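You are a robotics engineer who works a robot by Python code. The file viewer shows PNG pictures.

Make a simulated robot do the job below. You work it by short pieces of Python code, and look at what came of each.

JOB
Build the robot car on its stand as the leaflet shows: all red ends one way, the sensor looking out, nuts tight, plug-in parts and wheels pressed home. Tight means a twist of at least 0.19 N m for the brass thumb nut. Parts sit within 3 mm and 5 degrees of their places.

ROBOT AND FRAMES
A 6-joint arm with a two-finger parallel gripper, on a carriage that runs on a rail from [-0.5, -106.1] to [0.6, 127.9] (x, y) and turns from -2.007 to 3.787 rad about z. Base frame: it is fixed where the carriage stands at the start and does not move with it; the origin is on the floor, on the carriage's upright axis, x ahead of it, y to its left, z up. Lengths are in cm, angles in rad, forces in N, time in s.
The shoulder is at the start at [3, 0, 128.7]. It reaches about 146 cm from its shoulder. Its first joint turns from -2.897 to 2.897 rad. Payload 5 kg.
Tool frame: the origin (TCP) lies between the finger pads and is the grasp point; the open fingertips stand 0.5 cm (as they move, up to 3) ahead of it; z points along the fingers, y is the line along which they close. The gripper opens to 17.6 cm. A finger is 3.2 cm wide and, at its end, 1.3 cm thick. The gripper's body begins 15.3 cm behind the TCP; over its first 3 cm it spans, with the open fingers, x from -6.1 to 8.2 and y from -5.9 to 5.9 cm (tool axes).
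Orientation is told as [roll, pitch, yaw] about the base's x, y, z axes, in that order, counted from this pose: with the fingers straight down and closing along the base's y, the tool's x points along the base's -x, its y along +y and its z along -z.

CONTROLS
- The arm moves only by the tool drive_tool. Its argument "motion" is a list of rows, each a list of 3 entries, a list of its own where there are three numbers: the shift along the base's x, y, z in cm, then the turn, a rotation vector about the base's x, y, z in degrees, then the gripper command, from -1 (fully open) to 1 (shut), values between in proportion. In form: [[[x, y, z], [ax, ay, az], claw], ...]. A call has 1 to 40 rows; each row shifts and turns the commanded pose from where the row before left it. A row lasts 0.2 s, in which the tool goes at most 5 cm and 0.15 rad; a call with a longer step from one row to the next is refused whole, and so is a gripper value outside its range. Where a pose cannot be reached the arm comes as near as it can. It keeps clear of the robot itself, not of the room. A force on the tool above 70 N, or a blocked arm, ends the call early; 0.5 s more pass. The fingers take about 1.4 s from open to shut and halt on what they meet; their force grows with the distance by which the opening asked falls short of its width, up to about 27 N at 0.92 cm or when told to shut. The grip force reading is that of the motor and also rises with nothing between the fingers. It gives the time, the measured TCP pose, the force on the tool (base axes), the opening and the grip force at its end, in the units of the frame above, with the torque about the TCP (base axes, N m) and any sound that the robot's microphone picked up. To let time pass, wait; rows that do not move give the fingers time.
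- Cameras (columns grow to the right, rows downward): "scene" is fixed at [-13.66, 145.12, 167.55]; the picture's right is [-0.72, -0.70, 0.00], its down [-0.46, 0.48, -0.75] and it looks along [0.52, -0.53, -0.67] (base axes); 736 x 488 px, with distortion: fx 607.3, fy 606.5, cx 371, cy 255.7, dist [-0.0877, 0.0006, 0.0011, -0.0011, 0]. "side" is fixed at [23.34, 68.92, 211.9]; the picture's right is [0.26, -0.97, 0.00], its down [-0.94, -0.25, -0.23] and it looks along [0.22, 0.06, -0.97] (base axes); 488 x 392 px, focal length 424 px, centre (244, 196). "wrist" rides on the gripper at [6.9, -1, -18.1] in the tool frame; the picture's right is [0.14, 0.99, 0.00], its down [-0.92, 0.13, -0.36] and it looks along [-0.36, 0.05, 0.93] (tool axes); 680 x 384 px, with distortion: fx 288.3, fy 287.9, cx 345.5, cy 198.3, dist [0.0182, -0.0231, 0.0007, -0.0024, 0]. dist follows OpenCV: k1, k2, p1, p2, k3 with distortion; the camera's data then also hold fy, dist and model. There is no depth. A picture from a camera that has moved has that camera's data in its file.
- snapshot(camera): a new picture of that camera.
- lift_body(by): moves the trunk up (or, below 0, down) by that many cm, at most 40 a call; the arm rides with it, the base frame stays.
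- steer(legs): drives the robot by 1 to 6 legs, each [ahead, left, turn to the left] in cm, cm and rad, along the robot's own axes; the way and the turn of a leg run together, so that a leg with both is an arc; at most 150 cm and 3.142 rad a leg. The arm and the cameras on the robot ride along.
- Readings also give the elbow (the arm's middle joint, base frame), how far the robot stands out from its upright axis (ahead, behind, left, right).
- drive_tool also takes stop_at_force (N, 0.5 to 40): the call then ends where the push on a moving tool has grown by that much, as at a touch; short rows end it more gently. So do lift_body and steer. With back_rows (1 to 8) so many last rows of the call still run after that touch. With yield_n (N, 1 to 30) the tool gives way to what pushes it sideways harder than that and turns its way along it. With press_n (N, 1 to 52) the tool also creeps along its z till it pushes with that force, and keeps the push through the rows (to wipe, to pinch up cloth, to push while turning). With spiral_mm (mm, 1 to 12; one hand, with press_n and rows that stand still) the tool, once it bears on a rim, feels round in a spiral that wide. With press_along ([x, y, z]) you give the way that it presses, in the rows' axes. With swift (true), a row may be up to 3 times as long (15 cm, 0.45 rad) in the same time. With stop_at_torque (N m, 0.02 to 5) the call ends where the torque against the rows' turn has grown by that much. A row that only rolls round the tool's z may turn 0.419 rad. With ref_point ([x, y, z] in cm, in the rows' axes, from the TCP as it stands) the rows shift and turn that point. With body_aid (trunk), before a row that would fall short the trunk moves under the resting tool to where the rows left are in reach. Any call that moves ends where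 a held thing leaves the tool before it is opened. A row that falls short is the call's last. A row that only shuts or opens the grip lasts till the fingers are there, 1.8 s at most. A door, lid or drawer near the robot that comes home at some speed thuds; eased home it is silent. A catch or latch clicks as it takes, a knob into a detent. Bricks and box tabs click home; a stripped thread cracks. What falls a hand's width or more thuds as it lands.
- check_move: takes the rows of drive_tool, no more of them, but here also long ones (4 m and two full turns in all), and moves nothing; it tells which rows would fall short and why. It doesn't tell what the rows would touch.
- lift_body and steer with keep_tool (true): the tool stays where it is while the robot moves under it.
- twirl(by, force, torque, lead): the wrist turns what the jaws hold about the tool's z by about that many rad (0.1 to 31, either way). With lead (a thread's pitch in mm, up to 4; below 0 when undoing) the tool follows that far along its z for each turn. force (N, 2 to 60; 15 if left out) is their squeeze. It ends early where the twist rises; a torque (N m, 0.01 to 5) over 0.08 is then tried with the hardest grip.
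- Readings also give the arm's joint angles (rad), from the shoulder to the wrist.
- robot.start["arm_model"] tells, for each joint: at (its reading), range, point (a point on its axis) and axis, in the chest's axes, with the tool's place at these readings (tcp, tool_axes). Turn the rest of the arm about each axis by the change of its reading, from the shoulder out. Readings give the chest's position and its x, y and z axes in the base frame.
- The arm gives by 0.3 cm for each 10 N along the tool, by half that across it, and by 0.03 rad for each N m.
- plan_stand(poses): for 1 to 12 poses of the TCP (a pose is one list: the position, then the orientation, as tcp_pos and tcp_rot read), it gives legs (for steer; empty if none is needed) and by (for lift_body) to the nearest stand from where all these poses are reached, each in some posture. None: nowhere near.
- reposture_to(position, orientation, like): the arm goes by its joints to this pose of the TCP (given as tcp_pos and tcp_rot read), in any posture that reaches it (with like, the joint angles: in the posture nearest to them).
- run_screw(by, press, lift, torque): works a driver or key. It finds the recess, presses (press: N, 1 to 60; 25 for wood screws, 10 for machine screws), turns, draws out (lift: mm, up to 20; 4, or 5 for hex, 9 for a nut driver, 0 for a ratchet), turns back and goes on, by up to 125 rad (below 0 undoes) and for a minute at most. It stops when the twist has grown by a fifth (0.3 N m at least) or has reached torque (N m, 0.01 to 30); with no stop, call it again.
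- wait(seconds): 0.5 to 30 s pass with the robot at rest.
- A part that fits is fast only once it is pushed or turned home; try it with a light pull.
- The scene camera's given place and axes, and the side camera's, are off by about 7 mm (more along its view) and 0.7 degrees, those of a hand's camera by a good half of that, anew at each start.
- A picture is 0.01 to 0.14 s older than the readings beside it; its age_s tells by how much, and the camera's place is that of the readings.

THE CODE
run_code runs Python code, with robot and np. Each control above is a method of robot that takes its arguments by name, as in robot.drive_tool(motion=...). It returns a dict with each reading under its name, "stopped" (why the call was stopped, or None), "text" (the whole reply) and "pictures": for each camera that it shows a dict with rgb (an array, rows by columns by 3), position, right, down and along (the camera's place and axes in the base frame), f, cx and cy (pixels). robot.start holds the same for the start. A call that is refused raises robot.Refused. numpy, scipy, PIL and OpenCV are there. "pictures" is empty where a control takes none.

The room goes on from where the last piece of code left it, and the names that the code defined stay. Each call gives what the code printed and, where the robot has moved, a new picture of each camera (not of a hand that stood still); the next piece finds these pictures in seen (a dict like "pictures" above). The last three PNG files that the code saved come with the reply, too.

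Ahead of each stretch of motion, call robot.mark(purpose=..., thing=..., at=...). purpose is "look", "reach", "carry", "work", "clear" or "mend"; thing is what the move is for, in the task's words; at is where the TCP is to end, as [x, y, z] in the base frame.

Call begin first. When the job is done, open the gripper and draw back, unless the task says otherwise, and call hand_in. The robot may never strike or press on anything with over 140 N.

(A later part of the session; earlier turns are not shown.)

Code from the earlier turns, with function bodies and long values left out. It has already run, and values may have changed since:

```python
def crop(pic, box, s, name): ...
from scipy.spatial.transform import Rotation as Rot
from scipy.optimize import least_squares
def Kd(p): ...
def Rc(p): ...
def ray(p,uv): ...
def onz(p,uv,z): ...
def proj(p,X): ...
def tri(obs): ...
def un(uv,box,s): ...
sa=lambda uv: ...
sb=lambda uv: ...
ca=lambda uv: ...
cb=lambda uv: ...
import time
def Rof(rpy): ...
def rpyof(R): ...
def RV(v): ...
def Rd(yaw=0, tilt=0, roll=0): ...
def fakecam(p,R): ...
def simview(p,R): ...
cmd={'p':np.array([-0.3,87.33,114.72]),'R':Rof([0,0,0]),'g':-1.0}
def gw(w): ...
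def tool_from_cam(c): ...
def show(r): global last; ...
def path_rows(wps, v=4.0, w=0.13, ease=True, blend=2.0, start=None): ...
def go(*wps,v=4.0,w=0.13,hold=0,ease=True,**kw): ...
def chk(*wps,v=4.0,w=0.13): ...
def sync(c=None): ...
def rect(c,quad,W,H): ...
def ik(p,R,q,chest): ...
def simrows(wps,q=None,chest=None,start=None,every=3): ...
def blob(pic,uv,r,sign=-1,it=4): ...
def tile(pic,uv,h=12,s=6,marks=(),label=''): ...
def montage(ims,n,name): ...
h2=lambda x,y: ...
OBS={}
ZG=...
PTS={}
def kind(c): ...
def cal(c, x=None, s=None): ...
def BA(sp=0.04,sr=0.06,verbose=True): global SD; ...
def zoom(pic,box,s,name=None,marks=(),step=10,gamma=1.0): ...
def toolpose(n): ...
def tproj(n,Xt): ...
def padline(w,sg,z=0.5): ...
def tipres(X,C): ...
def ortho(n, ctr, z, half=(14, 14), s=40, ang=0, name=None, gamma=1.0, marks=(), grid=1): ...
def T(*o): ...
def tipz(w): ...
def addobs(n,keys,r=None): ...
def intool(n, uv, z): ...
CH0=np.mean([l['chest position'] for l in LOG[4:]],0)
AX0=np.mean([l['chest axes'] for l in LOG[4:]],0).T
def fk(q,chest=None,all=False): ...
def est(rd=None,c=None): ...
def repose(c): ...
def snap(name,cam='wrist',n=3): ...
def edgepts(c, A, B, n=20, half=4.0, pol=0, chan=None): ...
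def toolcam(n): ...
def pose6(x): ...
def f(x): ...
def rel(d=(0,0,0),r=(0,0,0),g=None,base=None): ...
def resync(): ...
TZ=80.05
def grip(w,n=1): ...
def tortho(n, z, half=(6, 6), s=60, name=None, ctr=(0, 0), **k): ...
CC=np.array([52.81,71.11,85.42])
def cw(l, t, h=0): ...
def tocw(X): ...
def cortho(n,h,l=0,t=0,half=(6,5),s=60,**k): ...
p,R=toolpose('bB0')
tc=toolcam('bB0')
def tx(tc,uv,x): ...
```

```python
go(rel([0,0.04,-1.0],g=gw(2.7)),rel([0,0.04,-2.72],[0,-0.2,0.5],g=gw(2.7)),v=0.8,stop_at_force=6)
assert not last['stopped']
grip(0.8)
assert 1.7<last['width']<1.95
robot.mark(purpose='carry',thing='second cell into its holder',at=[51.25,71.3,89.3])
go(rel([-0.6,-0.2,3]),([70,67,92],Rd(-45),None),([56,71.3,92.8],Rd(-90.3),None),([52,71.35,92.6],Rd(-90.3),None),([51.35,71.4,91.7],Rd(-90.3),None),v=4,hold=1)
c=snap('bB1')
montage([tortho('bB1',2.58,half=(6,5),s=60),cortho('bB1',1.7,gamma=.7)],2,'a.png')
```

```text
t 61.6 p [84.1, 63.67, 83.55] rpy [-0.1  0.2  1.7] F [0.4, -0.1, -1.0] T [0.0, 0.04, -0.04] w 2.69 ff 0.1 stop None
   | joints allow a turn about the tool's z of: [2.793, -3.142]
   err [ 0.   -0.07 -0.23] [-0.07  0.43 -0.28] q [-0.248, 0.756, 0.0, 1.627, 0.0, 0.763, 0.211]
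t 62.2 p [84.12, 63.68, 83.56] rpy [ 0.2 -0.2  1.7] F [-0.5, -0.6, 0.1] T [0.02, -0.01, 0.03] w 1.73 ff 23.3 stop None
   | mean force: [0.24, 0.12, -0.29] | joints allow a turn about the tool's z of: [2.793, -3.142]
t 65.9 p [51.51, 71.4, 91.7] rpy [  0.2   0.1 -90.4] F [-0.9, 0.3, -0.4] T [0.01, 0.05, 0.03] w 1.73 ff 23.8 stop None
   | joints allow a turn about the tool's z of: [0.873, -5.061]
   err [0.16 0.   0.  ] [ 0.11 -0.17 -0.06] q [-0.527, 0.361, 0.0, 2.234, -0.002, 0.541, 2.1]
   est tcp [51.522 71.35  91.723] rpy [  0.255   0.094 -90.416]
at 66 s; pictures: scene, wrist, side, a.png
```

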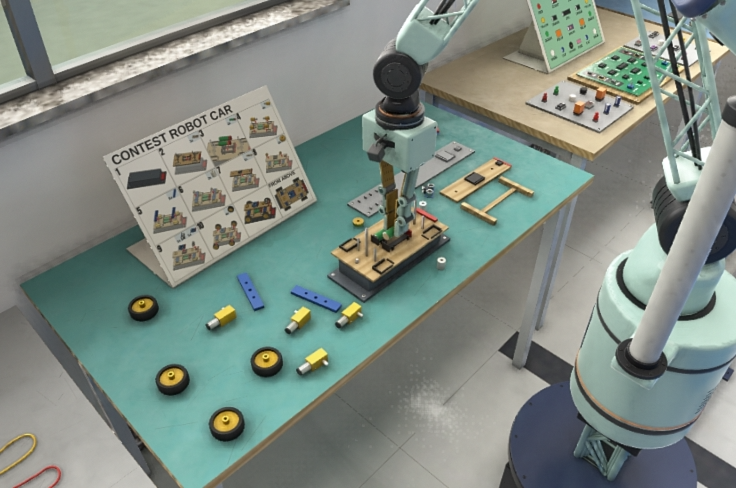

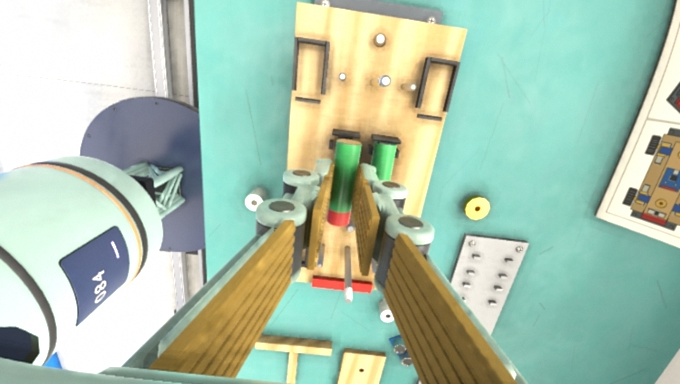

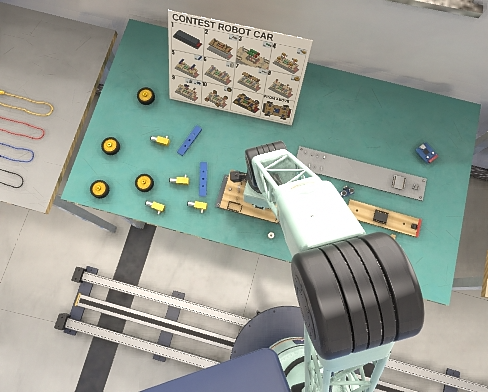

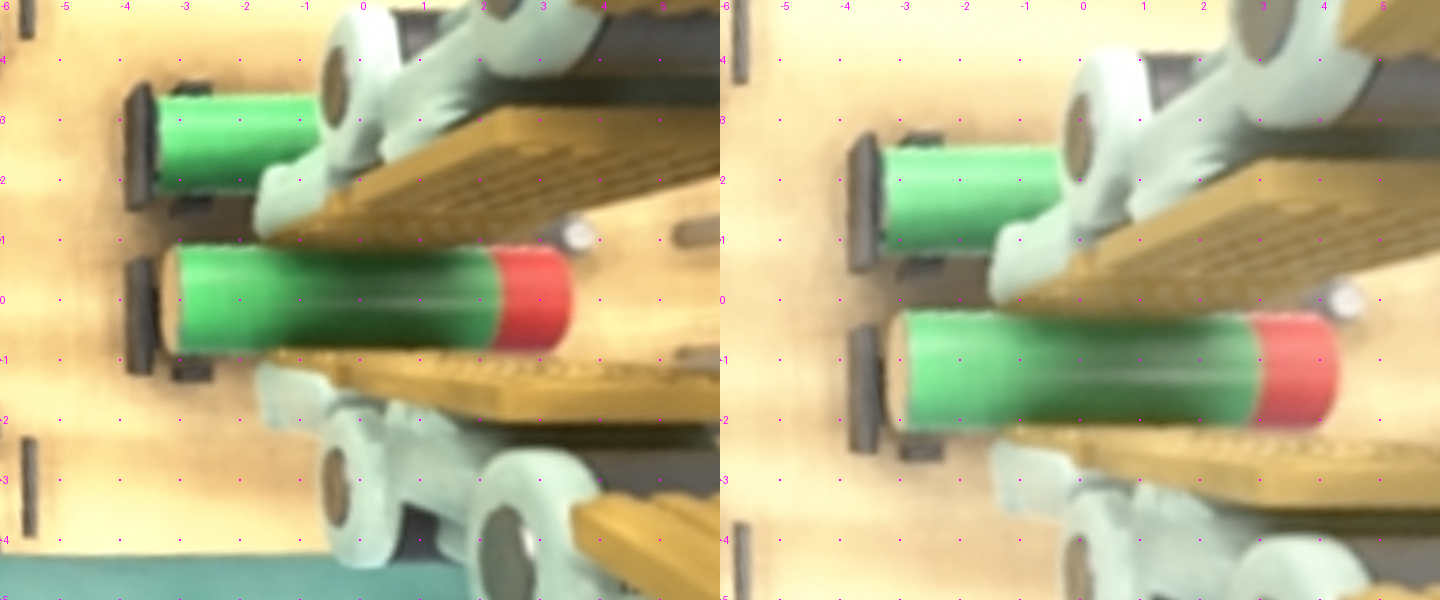

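```python
go(rel([-0.24,-0.11,-0.7]),rel([-0.24,-0.11,-1.7]),v=0.4,stop_at_force=6)
robot.mark(purpose='work',thing='press second cell home',at=[51.3,71.25,89.3])
go(rel([0,0,-1.7]),v=0.2,ease=False,stop_at_force=25)
c=snap('bB2')
montage([tortho('bB2',2.58,half=(6,5),s=60),cortho('bB2',1.3,gamma=.7)],2,'a.png')
```

```text
t 67.4 p [51.05, 71.37, 90.05] rpy [  0.3   0.1 -90.5] F [1.9, -0.3, 3.1] T [-0.02, -0.08, 0.0] w 1.73 ff 23.5 stop None
   | joints allow a turn about the tool's z of: [0.873, -5.061]
   err [-0.06  0.08  0.05] [ 0.11 -0.29 -0.17] q [-0.531, 0.384, 0.0, 2.255, -0.002, 0.499, 2.103]
t 69.9 p [51.25, 71.37, 89.34] rpy [  0.3   0.1 -90.4] F [-0.1, -0.7, 0.8] T [0.01, -0.01, -0.15] w 1.73 ff 23.9 stop stopped in row 9: the force on the tool changed by as much as was asked; the commanded pose now lies on the row's line, as far along as the tool got
   | joints allow a turn about the tool's z of: [0.873, -5.061] | heard: snap | stopped in row 9: the force on the tool changed by as much as was asked; the commanded pose now lies on the row's line, as far along as the tool got
   err [0.14 0.08 1.04] [ 0.06 -0.34 -0.11] q [-0.529, 0.391, 0.0, 2.26, -0.003, 0.483, 2.103]
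   est tcp [51.165 71.273 89.401] rpy [  0.381   0.101 -90.448]
at 70 s; pictures: scene, wrist, side, a.png
```

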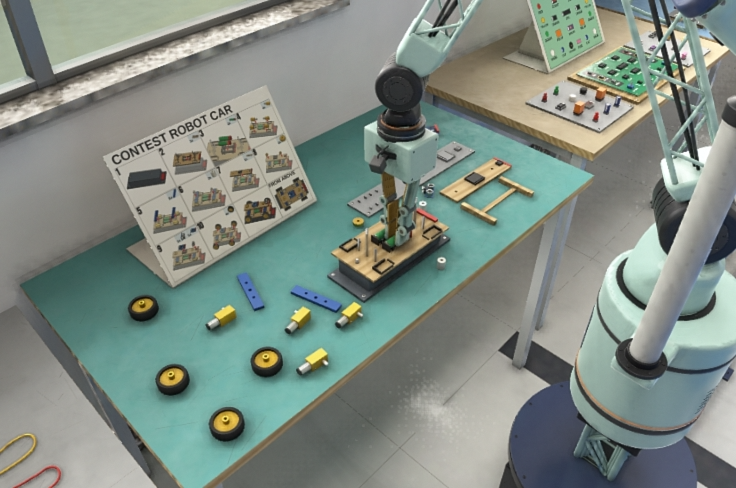

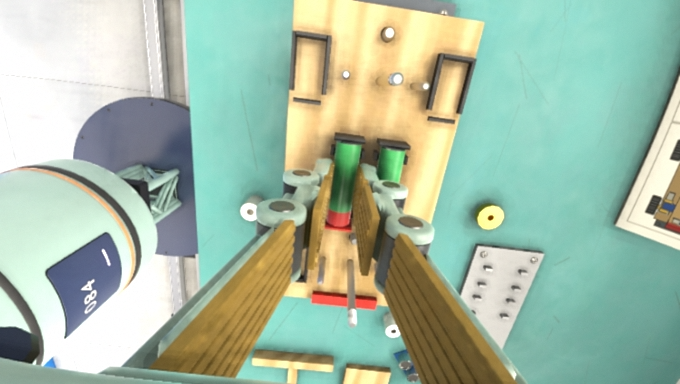

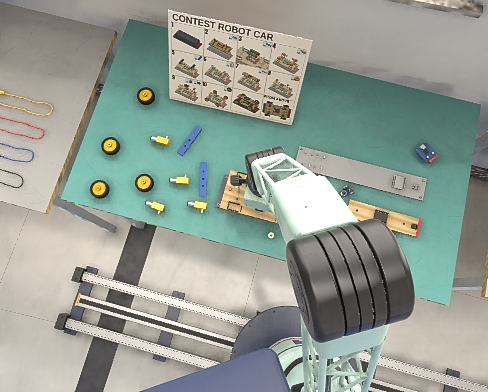

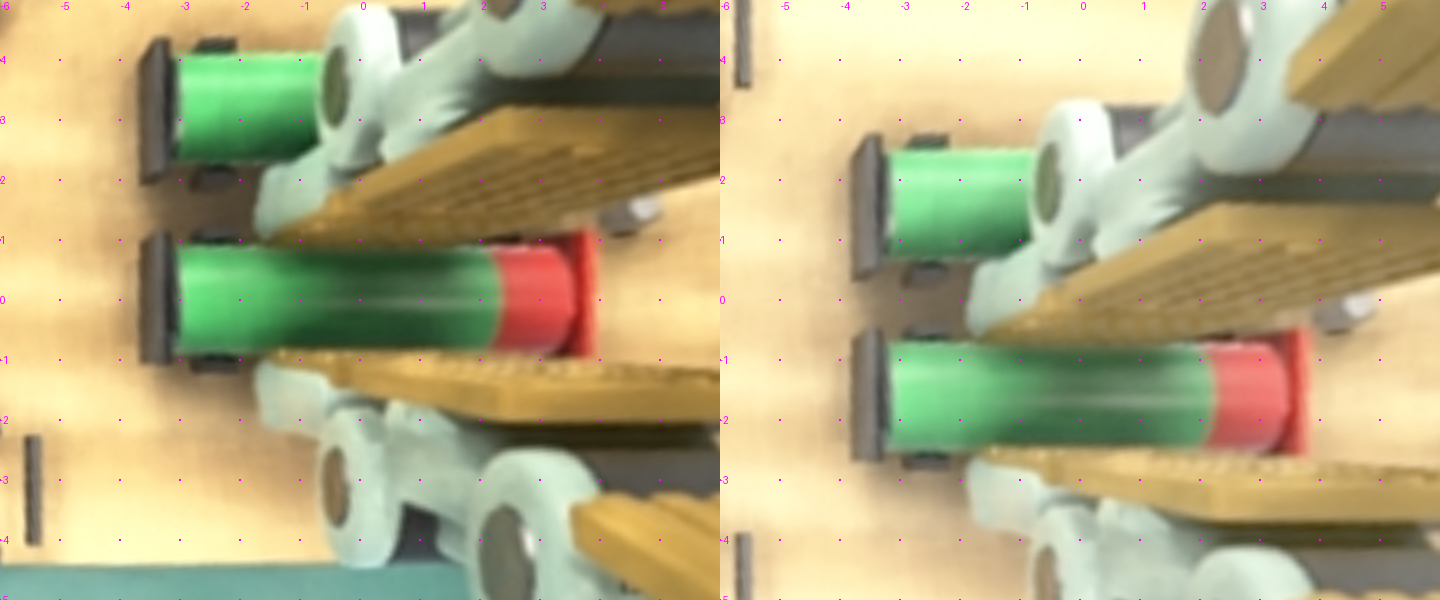

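```python
ortho('way0',(54,98),TZ+2.2,(15,15),36,name='a.png')
montage([cortho('bB1',0.6,-7.5,0,(4,7.5),70),cortho('ch5',0.6,7.5,0,(4,7.5),70)],2,'b.png')
s=snap('sc5','scene',3); zoom('sc5',(195,265,375,385),7,'c.png')
```

```text
at 70 s; pictures: a.png, b.png, c.png
```

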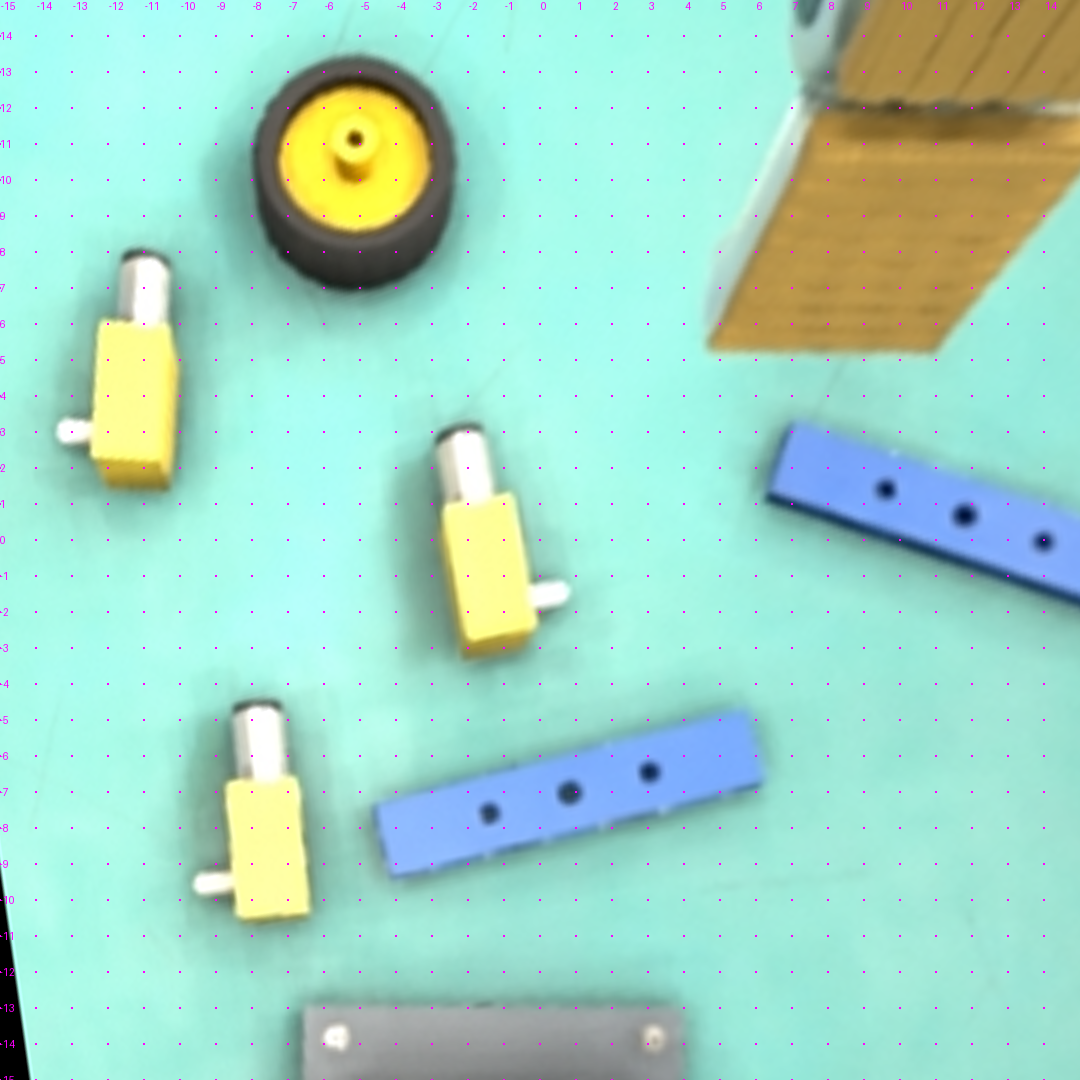

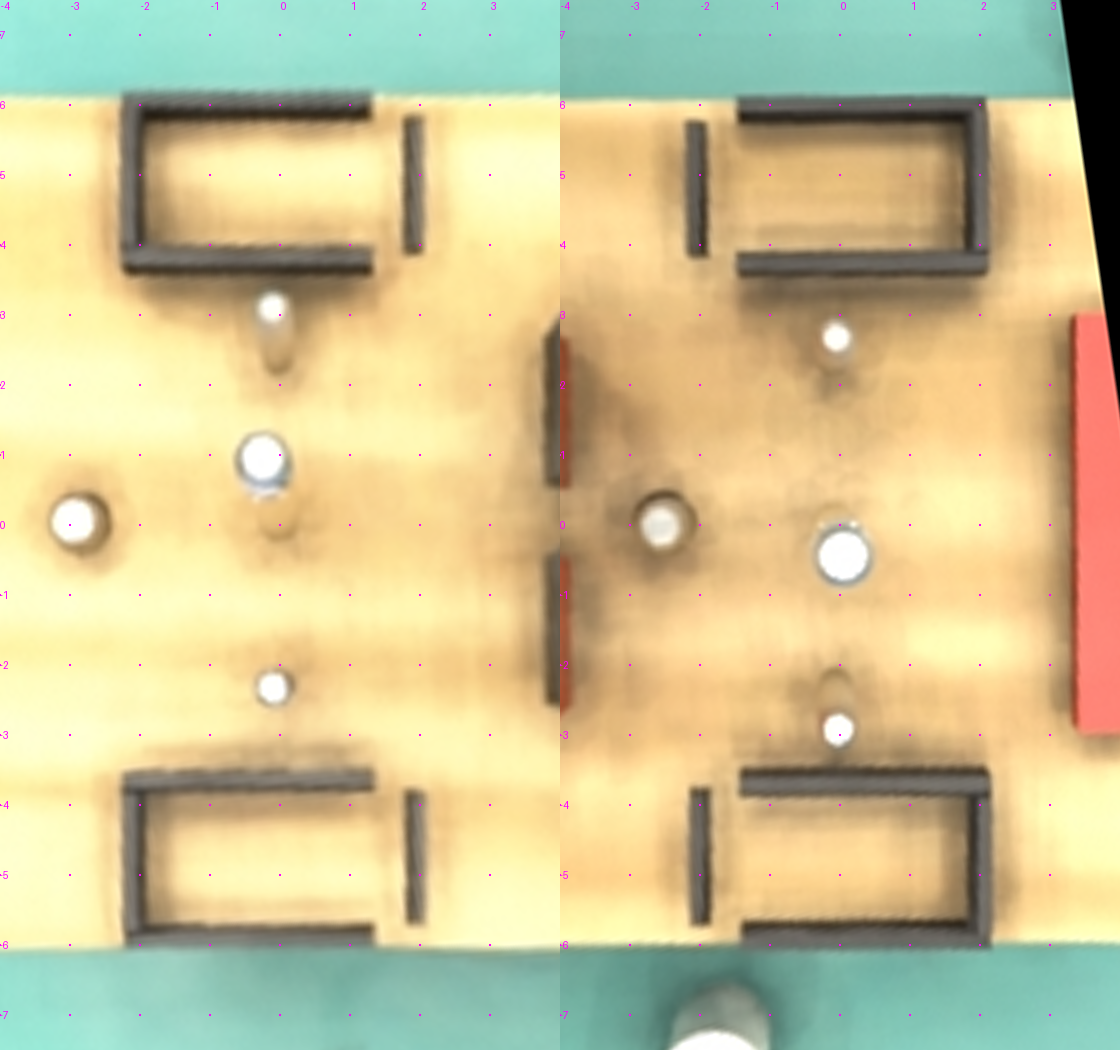

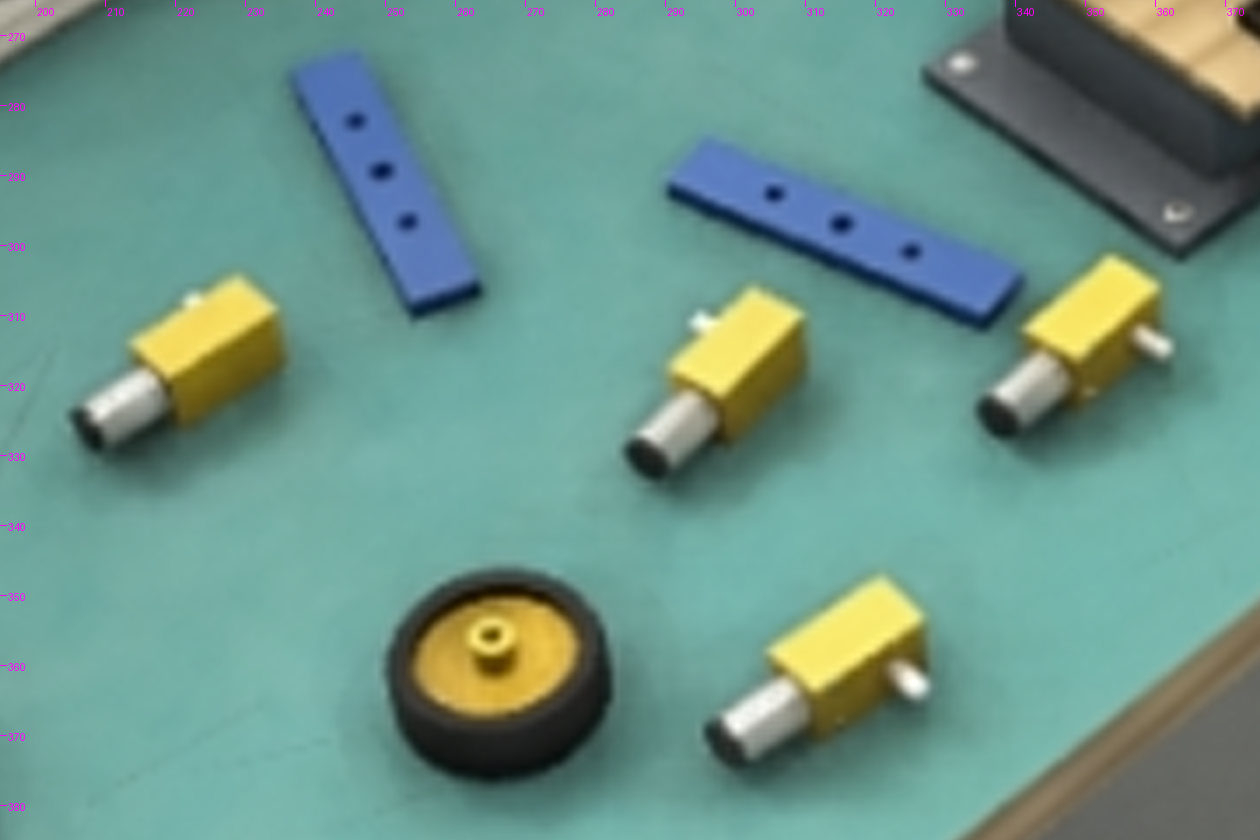

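```python
for k,(l,t,h) in {'rodF':(7.45,0,7.25),'rodR':(-7.5,0,7.25),'g1aFp':(7.45,2.38,3.25),'g1aFm':(7.45,-2.38,3.25),'g1aRp':(-7.5,2.38,3.25),'g1aRm':(-7.5,-2.38,3.25)}.items(): PTS[k]=cw(l,t,h)
ZG['rod']=['rodF','rodR']; ZG['g']=['g1aFp','g1aFm','g1aRp','g1aRm']
ims=[]
ims+=addobs('ch5',['rodF','g1aFp','g1aFm','pin2','nut1','sp2','bar2','bar2b'])
ims+=addobs('bA0',['nut1','bar2','bar2a','bar2b'])
for n in('bA2','bA4','bB1','bB2'): ims+=addobs(n,['rodR','g1aRp','g1aRm','pin1','nut1','sp2']+(['sp1'] if n[:2]=='bA' else []))
ims+=addobs('sc5',['g1aRp','g1aRm','rodR','pin1','nut1','sp2','bar1','bar2','w4','w2','w3','w1'])
montage(ims,11,'a.png')
```

```text
skip g1aRp (np.float64(361.82), np.float64(236.1)) [358.038 238.273]
skip g1aRm (np.float64(370.07), np.float64(247.97)) [374.599 248.738]
skip rodR (np.float64(365.63), np.float64(231.27)) [366.11  228.138]
skip w1 (np.float64(142.2), np.float64(305.65)) [141.164 302.2  ]
at 70 s; pictures: a.png
```

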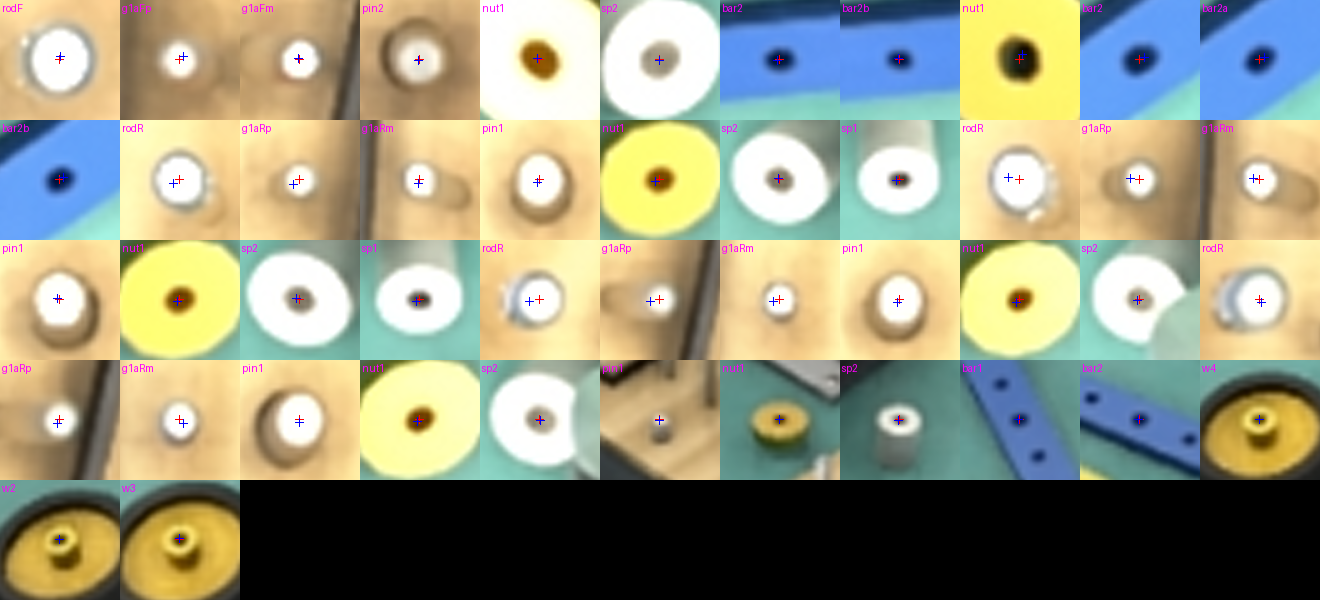

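```python
CK=['rodF','rodR','g1aFp','g1aFm','g1aRp','g1aRm']
COBS={k:OBS.pop(k) for k in list(OBS) if k[1] in CK}
ZG.pop('rod');ZG.pop('g')
t0=time.time(); BA(sp=0.06,sr=0.06); print(time.time()-t0)
shots=sorted({n for n,k in COBS})
def cmodel(m): return {'rodF':(m[0],0,m[1]),'rodR':(-m[0],0,m[1]),'g1aFp':(m[0],m[2],m[3]),'g1aFm':(m[0],-m[2],m[3]),'g1aRp':(-m[0],m[2],m[3]),'g1aRm':(-m[0],-m[2],m[3])}
def cwp(x,P_):
    a=np.radians(x[2]); P_=np.atleast_2d(P_); return np.c_[x[0]+P_[:,0]*np.cos(a)-P_[:,1]*np.sin(a),x[1]+P_[:,0]*np.sin(a)+P_[:,1]*np.cos(a),CC[2]+P_[:,2]]
def f(x):
    M=cmodel(x[:4]); r=[(x[0]-7.5)/.03]
    for i,n in enumerate(shots):
        s=x[4+3*i:7+3*i]; r+=list((s-[52.81,71.11,-90.3])/[.08,.08,.4])
        for (nn,k),uv in COBS.items():
            if nn==n: r+=list((proj(cal(n),cwp(s,M[k]))[0]-uv)/.3)
    return np.array(r)
s=least_squares(f,np.r_[7.5,7.25,2.4,3.25,np.tile([52.81,71.11,-90.3],len(shots))]); print(s.x[:4],shots,s.x[4:].reshape(-1,3),np.round(s.fun,1))
CM=cmodel(s.x[:4])
for k in('pin1','pin2','nut1','nut2','sp1','sp2','bar1','bar2','w4','dh'): print(k,PTS[k],SD[k])
```

```text
bA0 rms 0.03 [] [-0.05 -0.02  0.01  0.    0.01  0.02]
bA2 rms 0.08 [] [-0.02 -0.01 -0.03 -0.   -0.   -0.03]
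bA4 rms 0.05 [] [-0.02  0.02  0.02 -0.01  0.   -0.02]
bB1 rms 0.04 [] [-0.02 -0.02 -0.   -0.    0.   -0.01]
bB2 rms 0.06 [] [ 0.02 -0.01 -0.03  0.    0.    0.  ]
ch0 rms 0.07 [] [-0.   -0.02 -0.02 -0.    0.   -0.03]
ch1 rms 0.07 [] [ 0.03  0.02 -0.01  0.01  0.01  0.02]
ch2 rms 0.04 [] [-0.   -0.04 -0.01 -0.    0.   -0.01]
ch3 rms 0.07 [] [-0.05  0.06 -0.02  0.    0.01  0.02]
ch4 rms 0.08 [] [ 0.03  0.01  0.   -0.03  0.02  0.07]
ch5 rms 0.06 [] [ 0.03  0.    0.01 -0.01 -0.   -0.02]
sc5 rms 0.08 [] []
scene0 rms 0.18 [] []
side0 rms 0.36 [('bar1', [0.7, 0.9]), ('scr1', [-0.7, 0.2]), ('w4', [-0.5, -0.9])] []
way0 rms 0.15 [] [-0.03 -0.1  -0.01 -0.05  0.01 -0.03]
way1 rms 0.08 [] [ 0.03  0.09  0.02  0.07 -0.02  0.03]
way2 rms 0.11 [] [ 0.05  0.01  0.05 -0.04 -0.01  0.  ]
cost 61.89377758928913 {'wrist': array([ 0.257,  0.053,  0.354, -0.198, -0.105,  0.068]), 'scene': array([-0.404,  0.062, -1.394,  0.531,  0.08 ,  0.173]), 'side': array([ 1.206, -0.08 , -0.654,  0.158, -0.618, -0.003])} sd [0.029 0.035 0.073 0.07  0.054 0.058]
11.854514360427856
[7.499 7.228 2.393 3.331] ['bA2', 'bA4', 'bB1', 'bB2', 'ch5'] [[ 52.852  71.147 -90.263]
 [ 52.885  71.125 -90.338]
 [ 52.877  71.113 -90.363]
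 [ 52.798  71.129 -90.268]
 [ 52.832  71.191 -90.14 ]] [-0.   0.5  0.5  0.1 -0.2 -0.4 -0.2  0.5  0.2  0.1  0.9  0.2 -0.1 -0.4  0.1  0.3  0.2  0.  -0.4  0.8  0.  -0.2 -0.4 -0.2  0.2  0.4  0.1 -0.1 -0.2
  0.2  0.1  0.  -0.6 -0.1  0.4  0.1  0.4  0.3  1.   0.4 -0.3 -0.3  0.3 -0.   0.2  0.2]
pin1 [52.885 81.503 86.226] [0.028 0.029 0.092]
pin2 [52.805 66.149 86.216] [0.024 0.025 0.09 ]
nut1 [66.417 67.751 81.204] [0.036 0.027 0.096]
nut2 [62.03  57.426 81.206] [0.045 0.044 0.099]
sp1 [59.298 52.889 82.099] [0.033 0.046 0.094]
sp2 [42.998 65.803 82.103] [0.029 0.029 0.091]
bar1 [66.55  99.32  80.687] [0.053 0.062 0.101]
bar2 [55.105 91.295 80.682] [0.037 0.046 0.099]
w4 [ 48.864 108.908  82.617] [0.055 0.073 0.102]
dh [58.061 41.67  80.631] [0.035 0.037 0.092]
at 70 s; pictures: none, as the robot has not moved
```

```python
CC=np.array([52.84,71.14,85.40]); CA=-90.28
resync()
robot.mark(purpose='clear',thing='second cell',at=[51.1,71.3,96])
show(robot.drive_tool(motion=[[[-0.1,0,0],[0,0,0],gw(2.15)],[[0,0,0],[0,0,0],gw(2.15)]])); cmd['p']=cmd['p']+[-0.1,0,0]; cmd['g']=gw(2.15)
robot.mark(purpose='reach',thing='first motor',at=[52.3,98.4,83.75])
go(rel([0,0,2.5]),([51.1,72,96.8],Rd(-85),gw(3)),([51.7,86,96.8],Rd(-25),gw(7.6)),([52.4,98.5,89],Rd(10),gw(7.6)),([52.4,98.5,86.8],Rd(10),gw(7.6)),v=4,hold=1)
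c=snap('m1a')
p,R=toolpose('m1a'); tortho('m1a',p[2]-TZ-2.2,half=(5,5),s=90,name='a.png',gamma=1.5)
```

```text
t 70.7 p [50.99, 71.35, 89.27] rpy [  0.3   0.1 -90.4] F [-0.9, -0.1, 0.3] T [-0.01, 0.0, 0.03] w 2.17 ff 0.0 stop None
   | joints allow a turn about the tool's z of: [0.873, -5.061]
t 73.1 p [51.62, 83.37, 96.65] rpy [ -0.7  -0.2 -37. ] F [-0.3, 0.3, -0.4] T [0.04, 0.04, 0.0] w 7.09 ff 0.0 stop None
   | out of reach, approached as far as the arm can: row 10 (row 10: the arm would meet the robot's body; short by 1.2 cm and 0.087 rad) | joints allow a turn about the tool's z of: [1.571, -4.189]
   err [ -0.78 -15.13   9.85] [ -0.73  -0.01 -47.01] q [-0.695, 0.382, 0.0, 2.039, -0.009, 0.733, 1.34]
   est tcp [51.587 83.231 96.667] rpy [ -0.742  -0.189 -37.023]
at 73 s; pictures: scene, wrist, side, a.png
```

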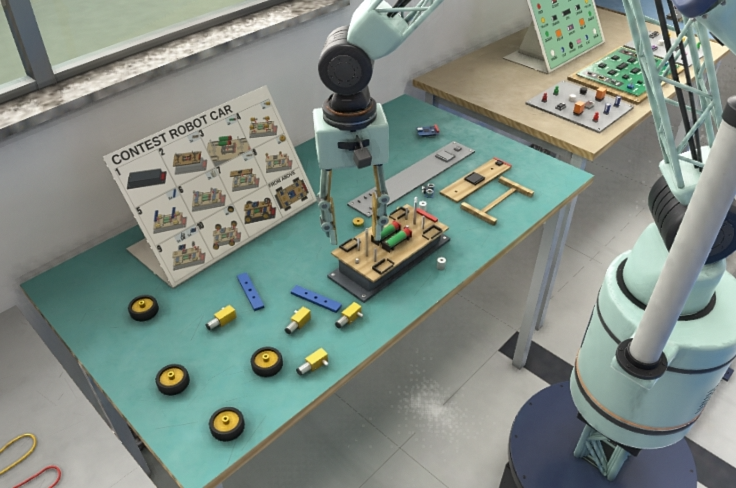

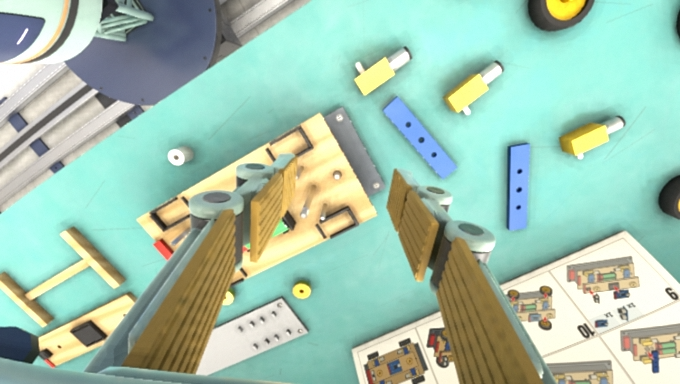

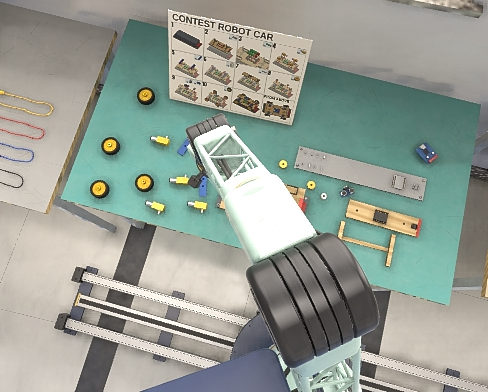

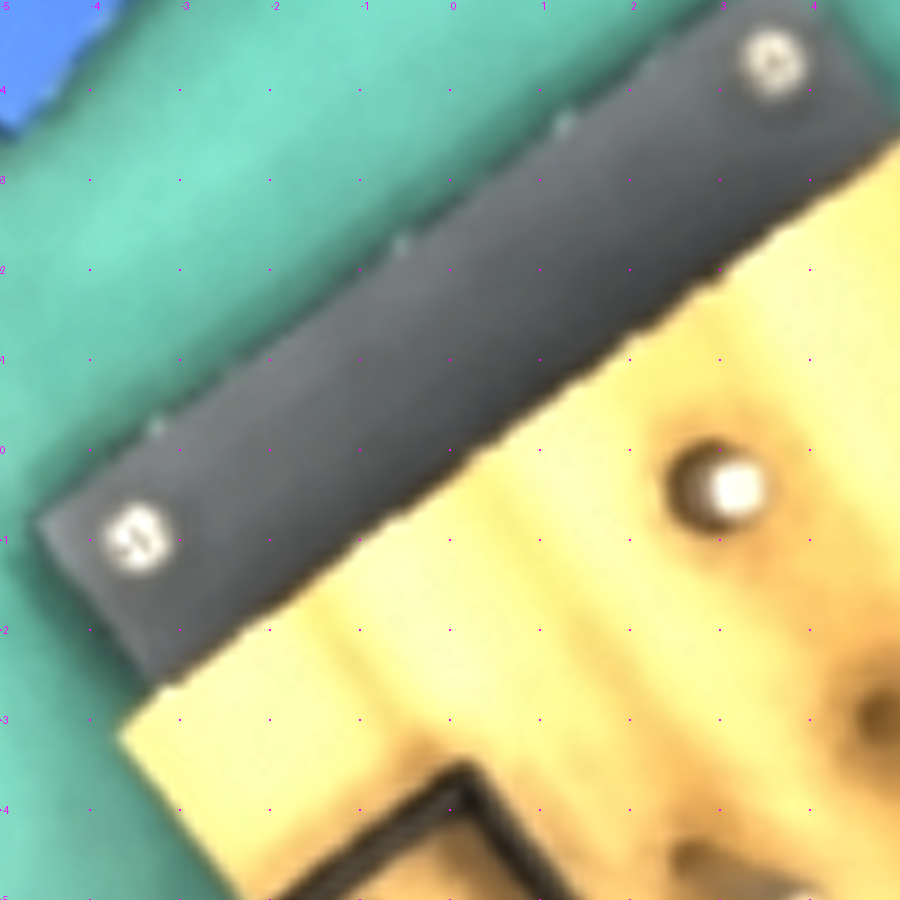

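```python
resync(); cmd['g']=gw(7.1)
print(last['text'])
def probe(p,R):
    rows=[[(np.array(p)-cmd['p']).tolist(),np.degrees(Rot.from_matrix(R@cmd['R'].T).as_rotvec()).tolist(),cmd['g']]]
    t=robot.check_move(motion=rows)['text']; print(p,np.round(np.degrees(rpyof(R))),t); return t
probe([52.4,98.5,89],Rd(10)); probe([52.4,98.5,96.7],Rd(-37)); probe([51.6,83.2,96.7],Rd(10)); probe([52.4,98.5,84],Rd(-37)); probe([51.6,86,96.7],Rd(-37));probe([51.6,86,92],Rd(-37));probe([60,90,92],Rd(-37));probe([64,107,84],Rd(-10))
```

```text
time: 73.1
tcp_pos: [51.62, 83.37, 96.65]
tcp_rot: [-0.012, -0.003, -0.646]
contact_force: [-0.3, 0.3, -0.4]
wrist_torque: [0.04, 0.04, 0.0]
width: 7.09
finger_force: 0.0
joint angles: [-0.695, 0.382, 0.0, 2.039, -0.009, 0.733, 1.34]
elbow: [24.67, 61.66, 162.16]
out of reach, approached as far as the arm can: row 10 (row 10: the arm would meet the robot's body; short by 1.2 cm and 0.087 rad)
joints allow a turn about the tool's z of: [1.571, -4.189]
trunk travel left (down, up): [-0.5, 34.5]
robot x, y, heading: [0.24, 43.41, -0.003]
stands out: [58.5, 24.7, 107.1, 172.9]
chest position: [0.16, 43.75, 103.62]
chest axes: [[1.0, -0.0074, 0.0002], [0.0074, 1.0, 0.0001], [-0.0002, -0.0001, 1.0]]
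[52.4, 98.5, 89] [ 0.  0. 10.] would fall short: row 1 (row 1: the arm would meet the robot's body; short by 16.9 cm and 0.82 rad; another posture of the arm reaches the last pose; with body_aid the robot looks for a place from which the rows are in reach)
[52.4, 98.5, 96.7] [  0.   0. -37.] would fall short: row 1 (row 1: the arm would meet the robot's body; short by 15.3 cm and 0.017 rad; the last pose is in reach with the trunk moved by 5.0 cm; with body_aid the robot looks for a place from which the rows are in reach)
[51.6, 83.2, 96.7] [ 0.  0. 10.] every row is in reach
[52.4, 98.5, 84] [  0.   0. -37.] would fall short: row 1 (row 1: the arm would meet the robot's body; short by 19.8 cm and 0.017 rad; another posture of the arm reaches the last pose; with body_aid the robot looks for a place from which the rows are in reach)
[51.6, 86, 96.7] [  0.   0. -37.] would fall short: row 1 (row 1: the arm would meet the robot's body; short by 2.6 cm and 0.017 rad; the last pose is in reach with the trunk moved by 10.0 cm; with body_aid the robot looks for a place from which the rows are in reach)
[51.6, 86, 92] [  0.   0. -37.] would fall short: row 1 (row 1: the arm would meet the robot's body; short by 5.2 cm and 0.0 rad; the last pose is in reach with the trunk moved by 5.0 cm; with body_aid the robot looks for a place from which the rows are in reach)
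[60, 90, 92] [  0.   0. -37.] every row is in reach
[64, 107, 84] [  0.   0. -10.] would fall short: row 1 (row 1: the arm would meet the robot's body; short by 29.5 cm and 0.471 rad; another posture of the arm reaches the last pose; with body_aid the robot looks for a place from which the rows are in reach)
at 73 s; pictures: scene, wrist, side
```

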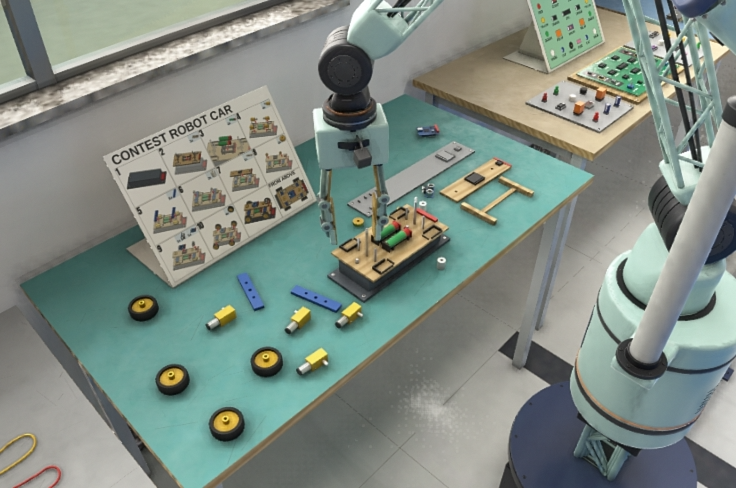

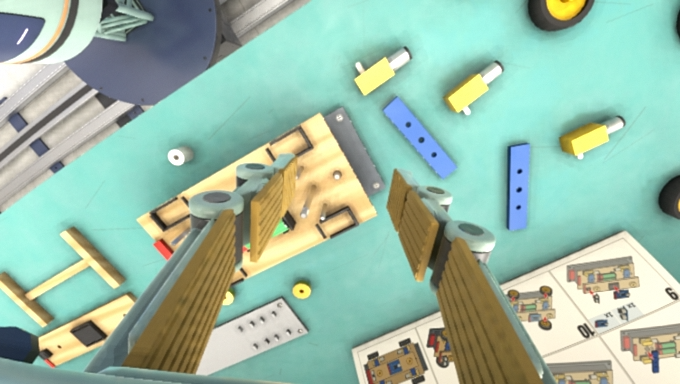

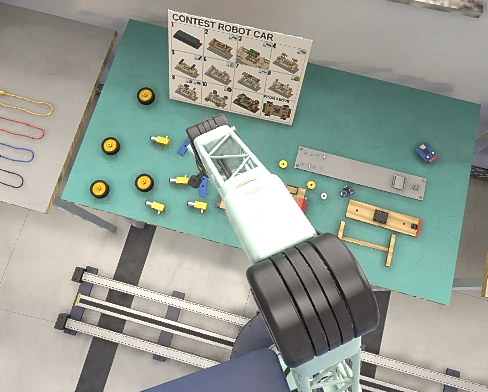

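```python
for az in(-30,-45,-55,-70):
    for r_ in(50,80):
        a=np.radians(az); probe(np.round([3+r_*np.cos(a),43.8+r_*np.sin(a),90],1).tolist(),Rd(-37))
print(robot.plan_stand(poses=[[52.4,98.5,84,0,0,0.17],[43,103,84,0,0,3.0],[53,64,89,0,0,0],[43,122,84,0,0,0]])['text'])
```

```text
[46.3, 18.8, 90.0] [  0.   0. -37.] every row is in reach
[72.3, 3.8, 90.0] [  0.   0. -37.] every row is in reach
[38.4, 8.4, 90.0] [  0.   0. -37.] every row is in reach
[59.6, -12.8, 90.0] [  0.   0. -37.] every row is in reach
[31.7, 2.8, 90.0] [  0.   0. -37.] would fall short: row 1 (row 1: joint 3 at its end (1 is at the shoulder); short by 35.5 cm and 0.0 rad; another posture of the arm reaches the last pose; with body_aid the robot looks for a place from which the rows are in reach)
[48.9, -21.7, 90.0] [  0.   0. -37.] every row is in reach
[20.1, -3.2, 90.0] [  0.   0. -37.] would fall short: row 1 (row 1: joint 3 at its end (1 is at the shoulder); short by 56.9 cm and 0.0 rad; another posture of the arm reaches the last pose; with body_aid the robot looks for a place from which the rows are in reach)
[30.4, -31.4, 90.0] [  0.   0. -37.] every row is in reach
legs: []
by: 0.0
at 73 s; pictures: scene, wrist, side
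```

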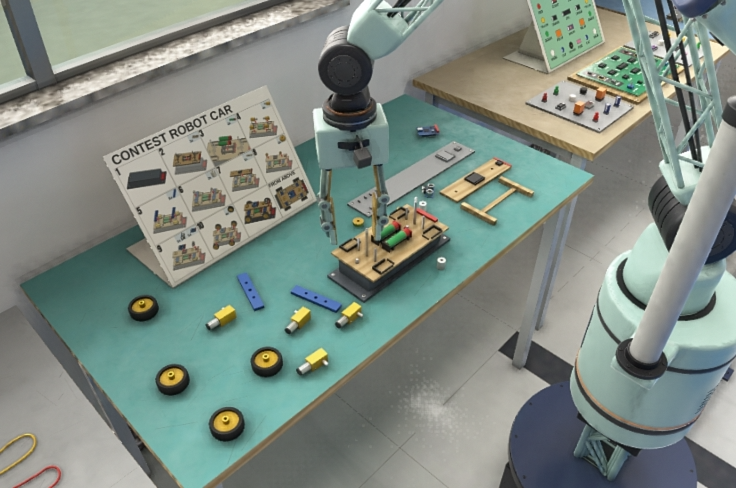

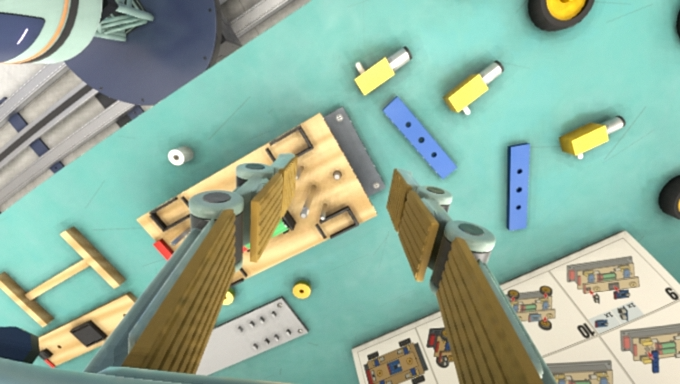

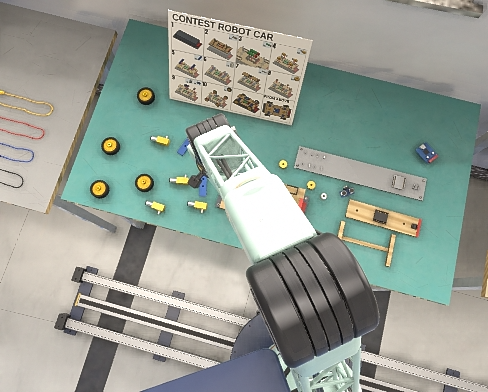

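```python
robot.mark(purpose='reach',thing='first motor',at=[52.3,98.4,83.75])
r=show(robot.steer(legs=[[0,0,0.7]],keep_tool=True)); print(r['joint angles'],r['chest position'],r['chest axes'],r['robot x, y, heading'])
def setchest(rs):
    global CH0,AX0
    CH0=np.mean([l['chest position'] for l in rs],0); A=np.mean([l['chest axes'] for l in rs],0).T; U,_,V=np.linalg.svd(A); AX0=U@V
setchest([r]); resync(); print(fk(r['joint angles'])[0])
_go=go
def go(*wps,check=True,**kw):
    if check:
        rows,end=path_rows(wps,kw.get('v',4.0),kw.get('w',0.13),kw.get('ease',True))
        t=robot.check_move(motion=rows[:40])['text']
        assert t.startswith('every row'),t
    return _go(*wps,**kw)
go(([52.4,98.5,89],Rd(10),gw(7.6)),([52.4,98.5,86.8],Rd(10),gw(7.6)),v=4,hold=1)
c=snap('m1a')
p,R=toolpose('m1a'); tortho('m1a',p[2]-TZ-2.2,half=(5,5),s=90,name='a.png',gamma=1.5)
```

```text
t 79.2 p [50.64, 84.44, 96.59] rpy [ -0.4   0.2 -35.4] F [0.1, -0.2, -0.2] T [-0.09, 0.02, 0.02] w 7.09 ff 0.1 stop None
[0.04, 0.374, 0.0, 2.054, 0.002, 0.721, 1.292] [0.17, 43.78, 103.62] [[0.7546, 0.6562, -0.0001], [-0.6562, 0.7546, -0.0002], [0.0, 0.0002, 1.0]] [0.41, 43.81, 0.717]
[50.682 84.481 96.516]
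t 82.0 p [52.53, 98.5, 87.02] rpy [-0.1  0.1 10.1] F [0.6, 0.0, -1.0] T [-0.03, 0.03, -0.02] w 7.6 ff 0.1 stop None
   | joints allow a turn about the tool's z of: [2.269, -3.665]
   err [0.13 0.   0.22] [-0.07  0.05  0.08] q [-0.096, 0.602, 0.0, 1.881, -0.002, 0.66, 0.639]
   est tcp [52.566 98.547 87.006] rpy [-0.11   0.062 10.01 ]
at 82 s; pictures: scene, wrist, side, a.png
```

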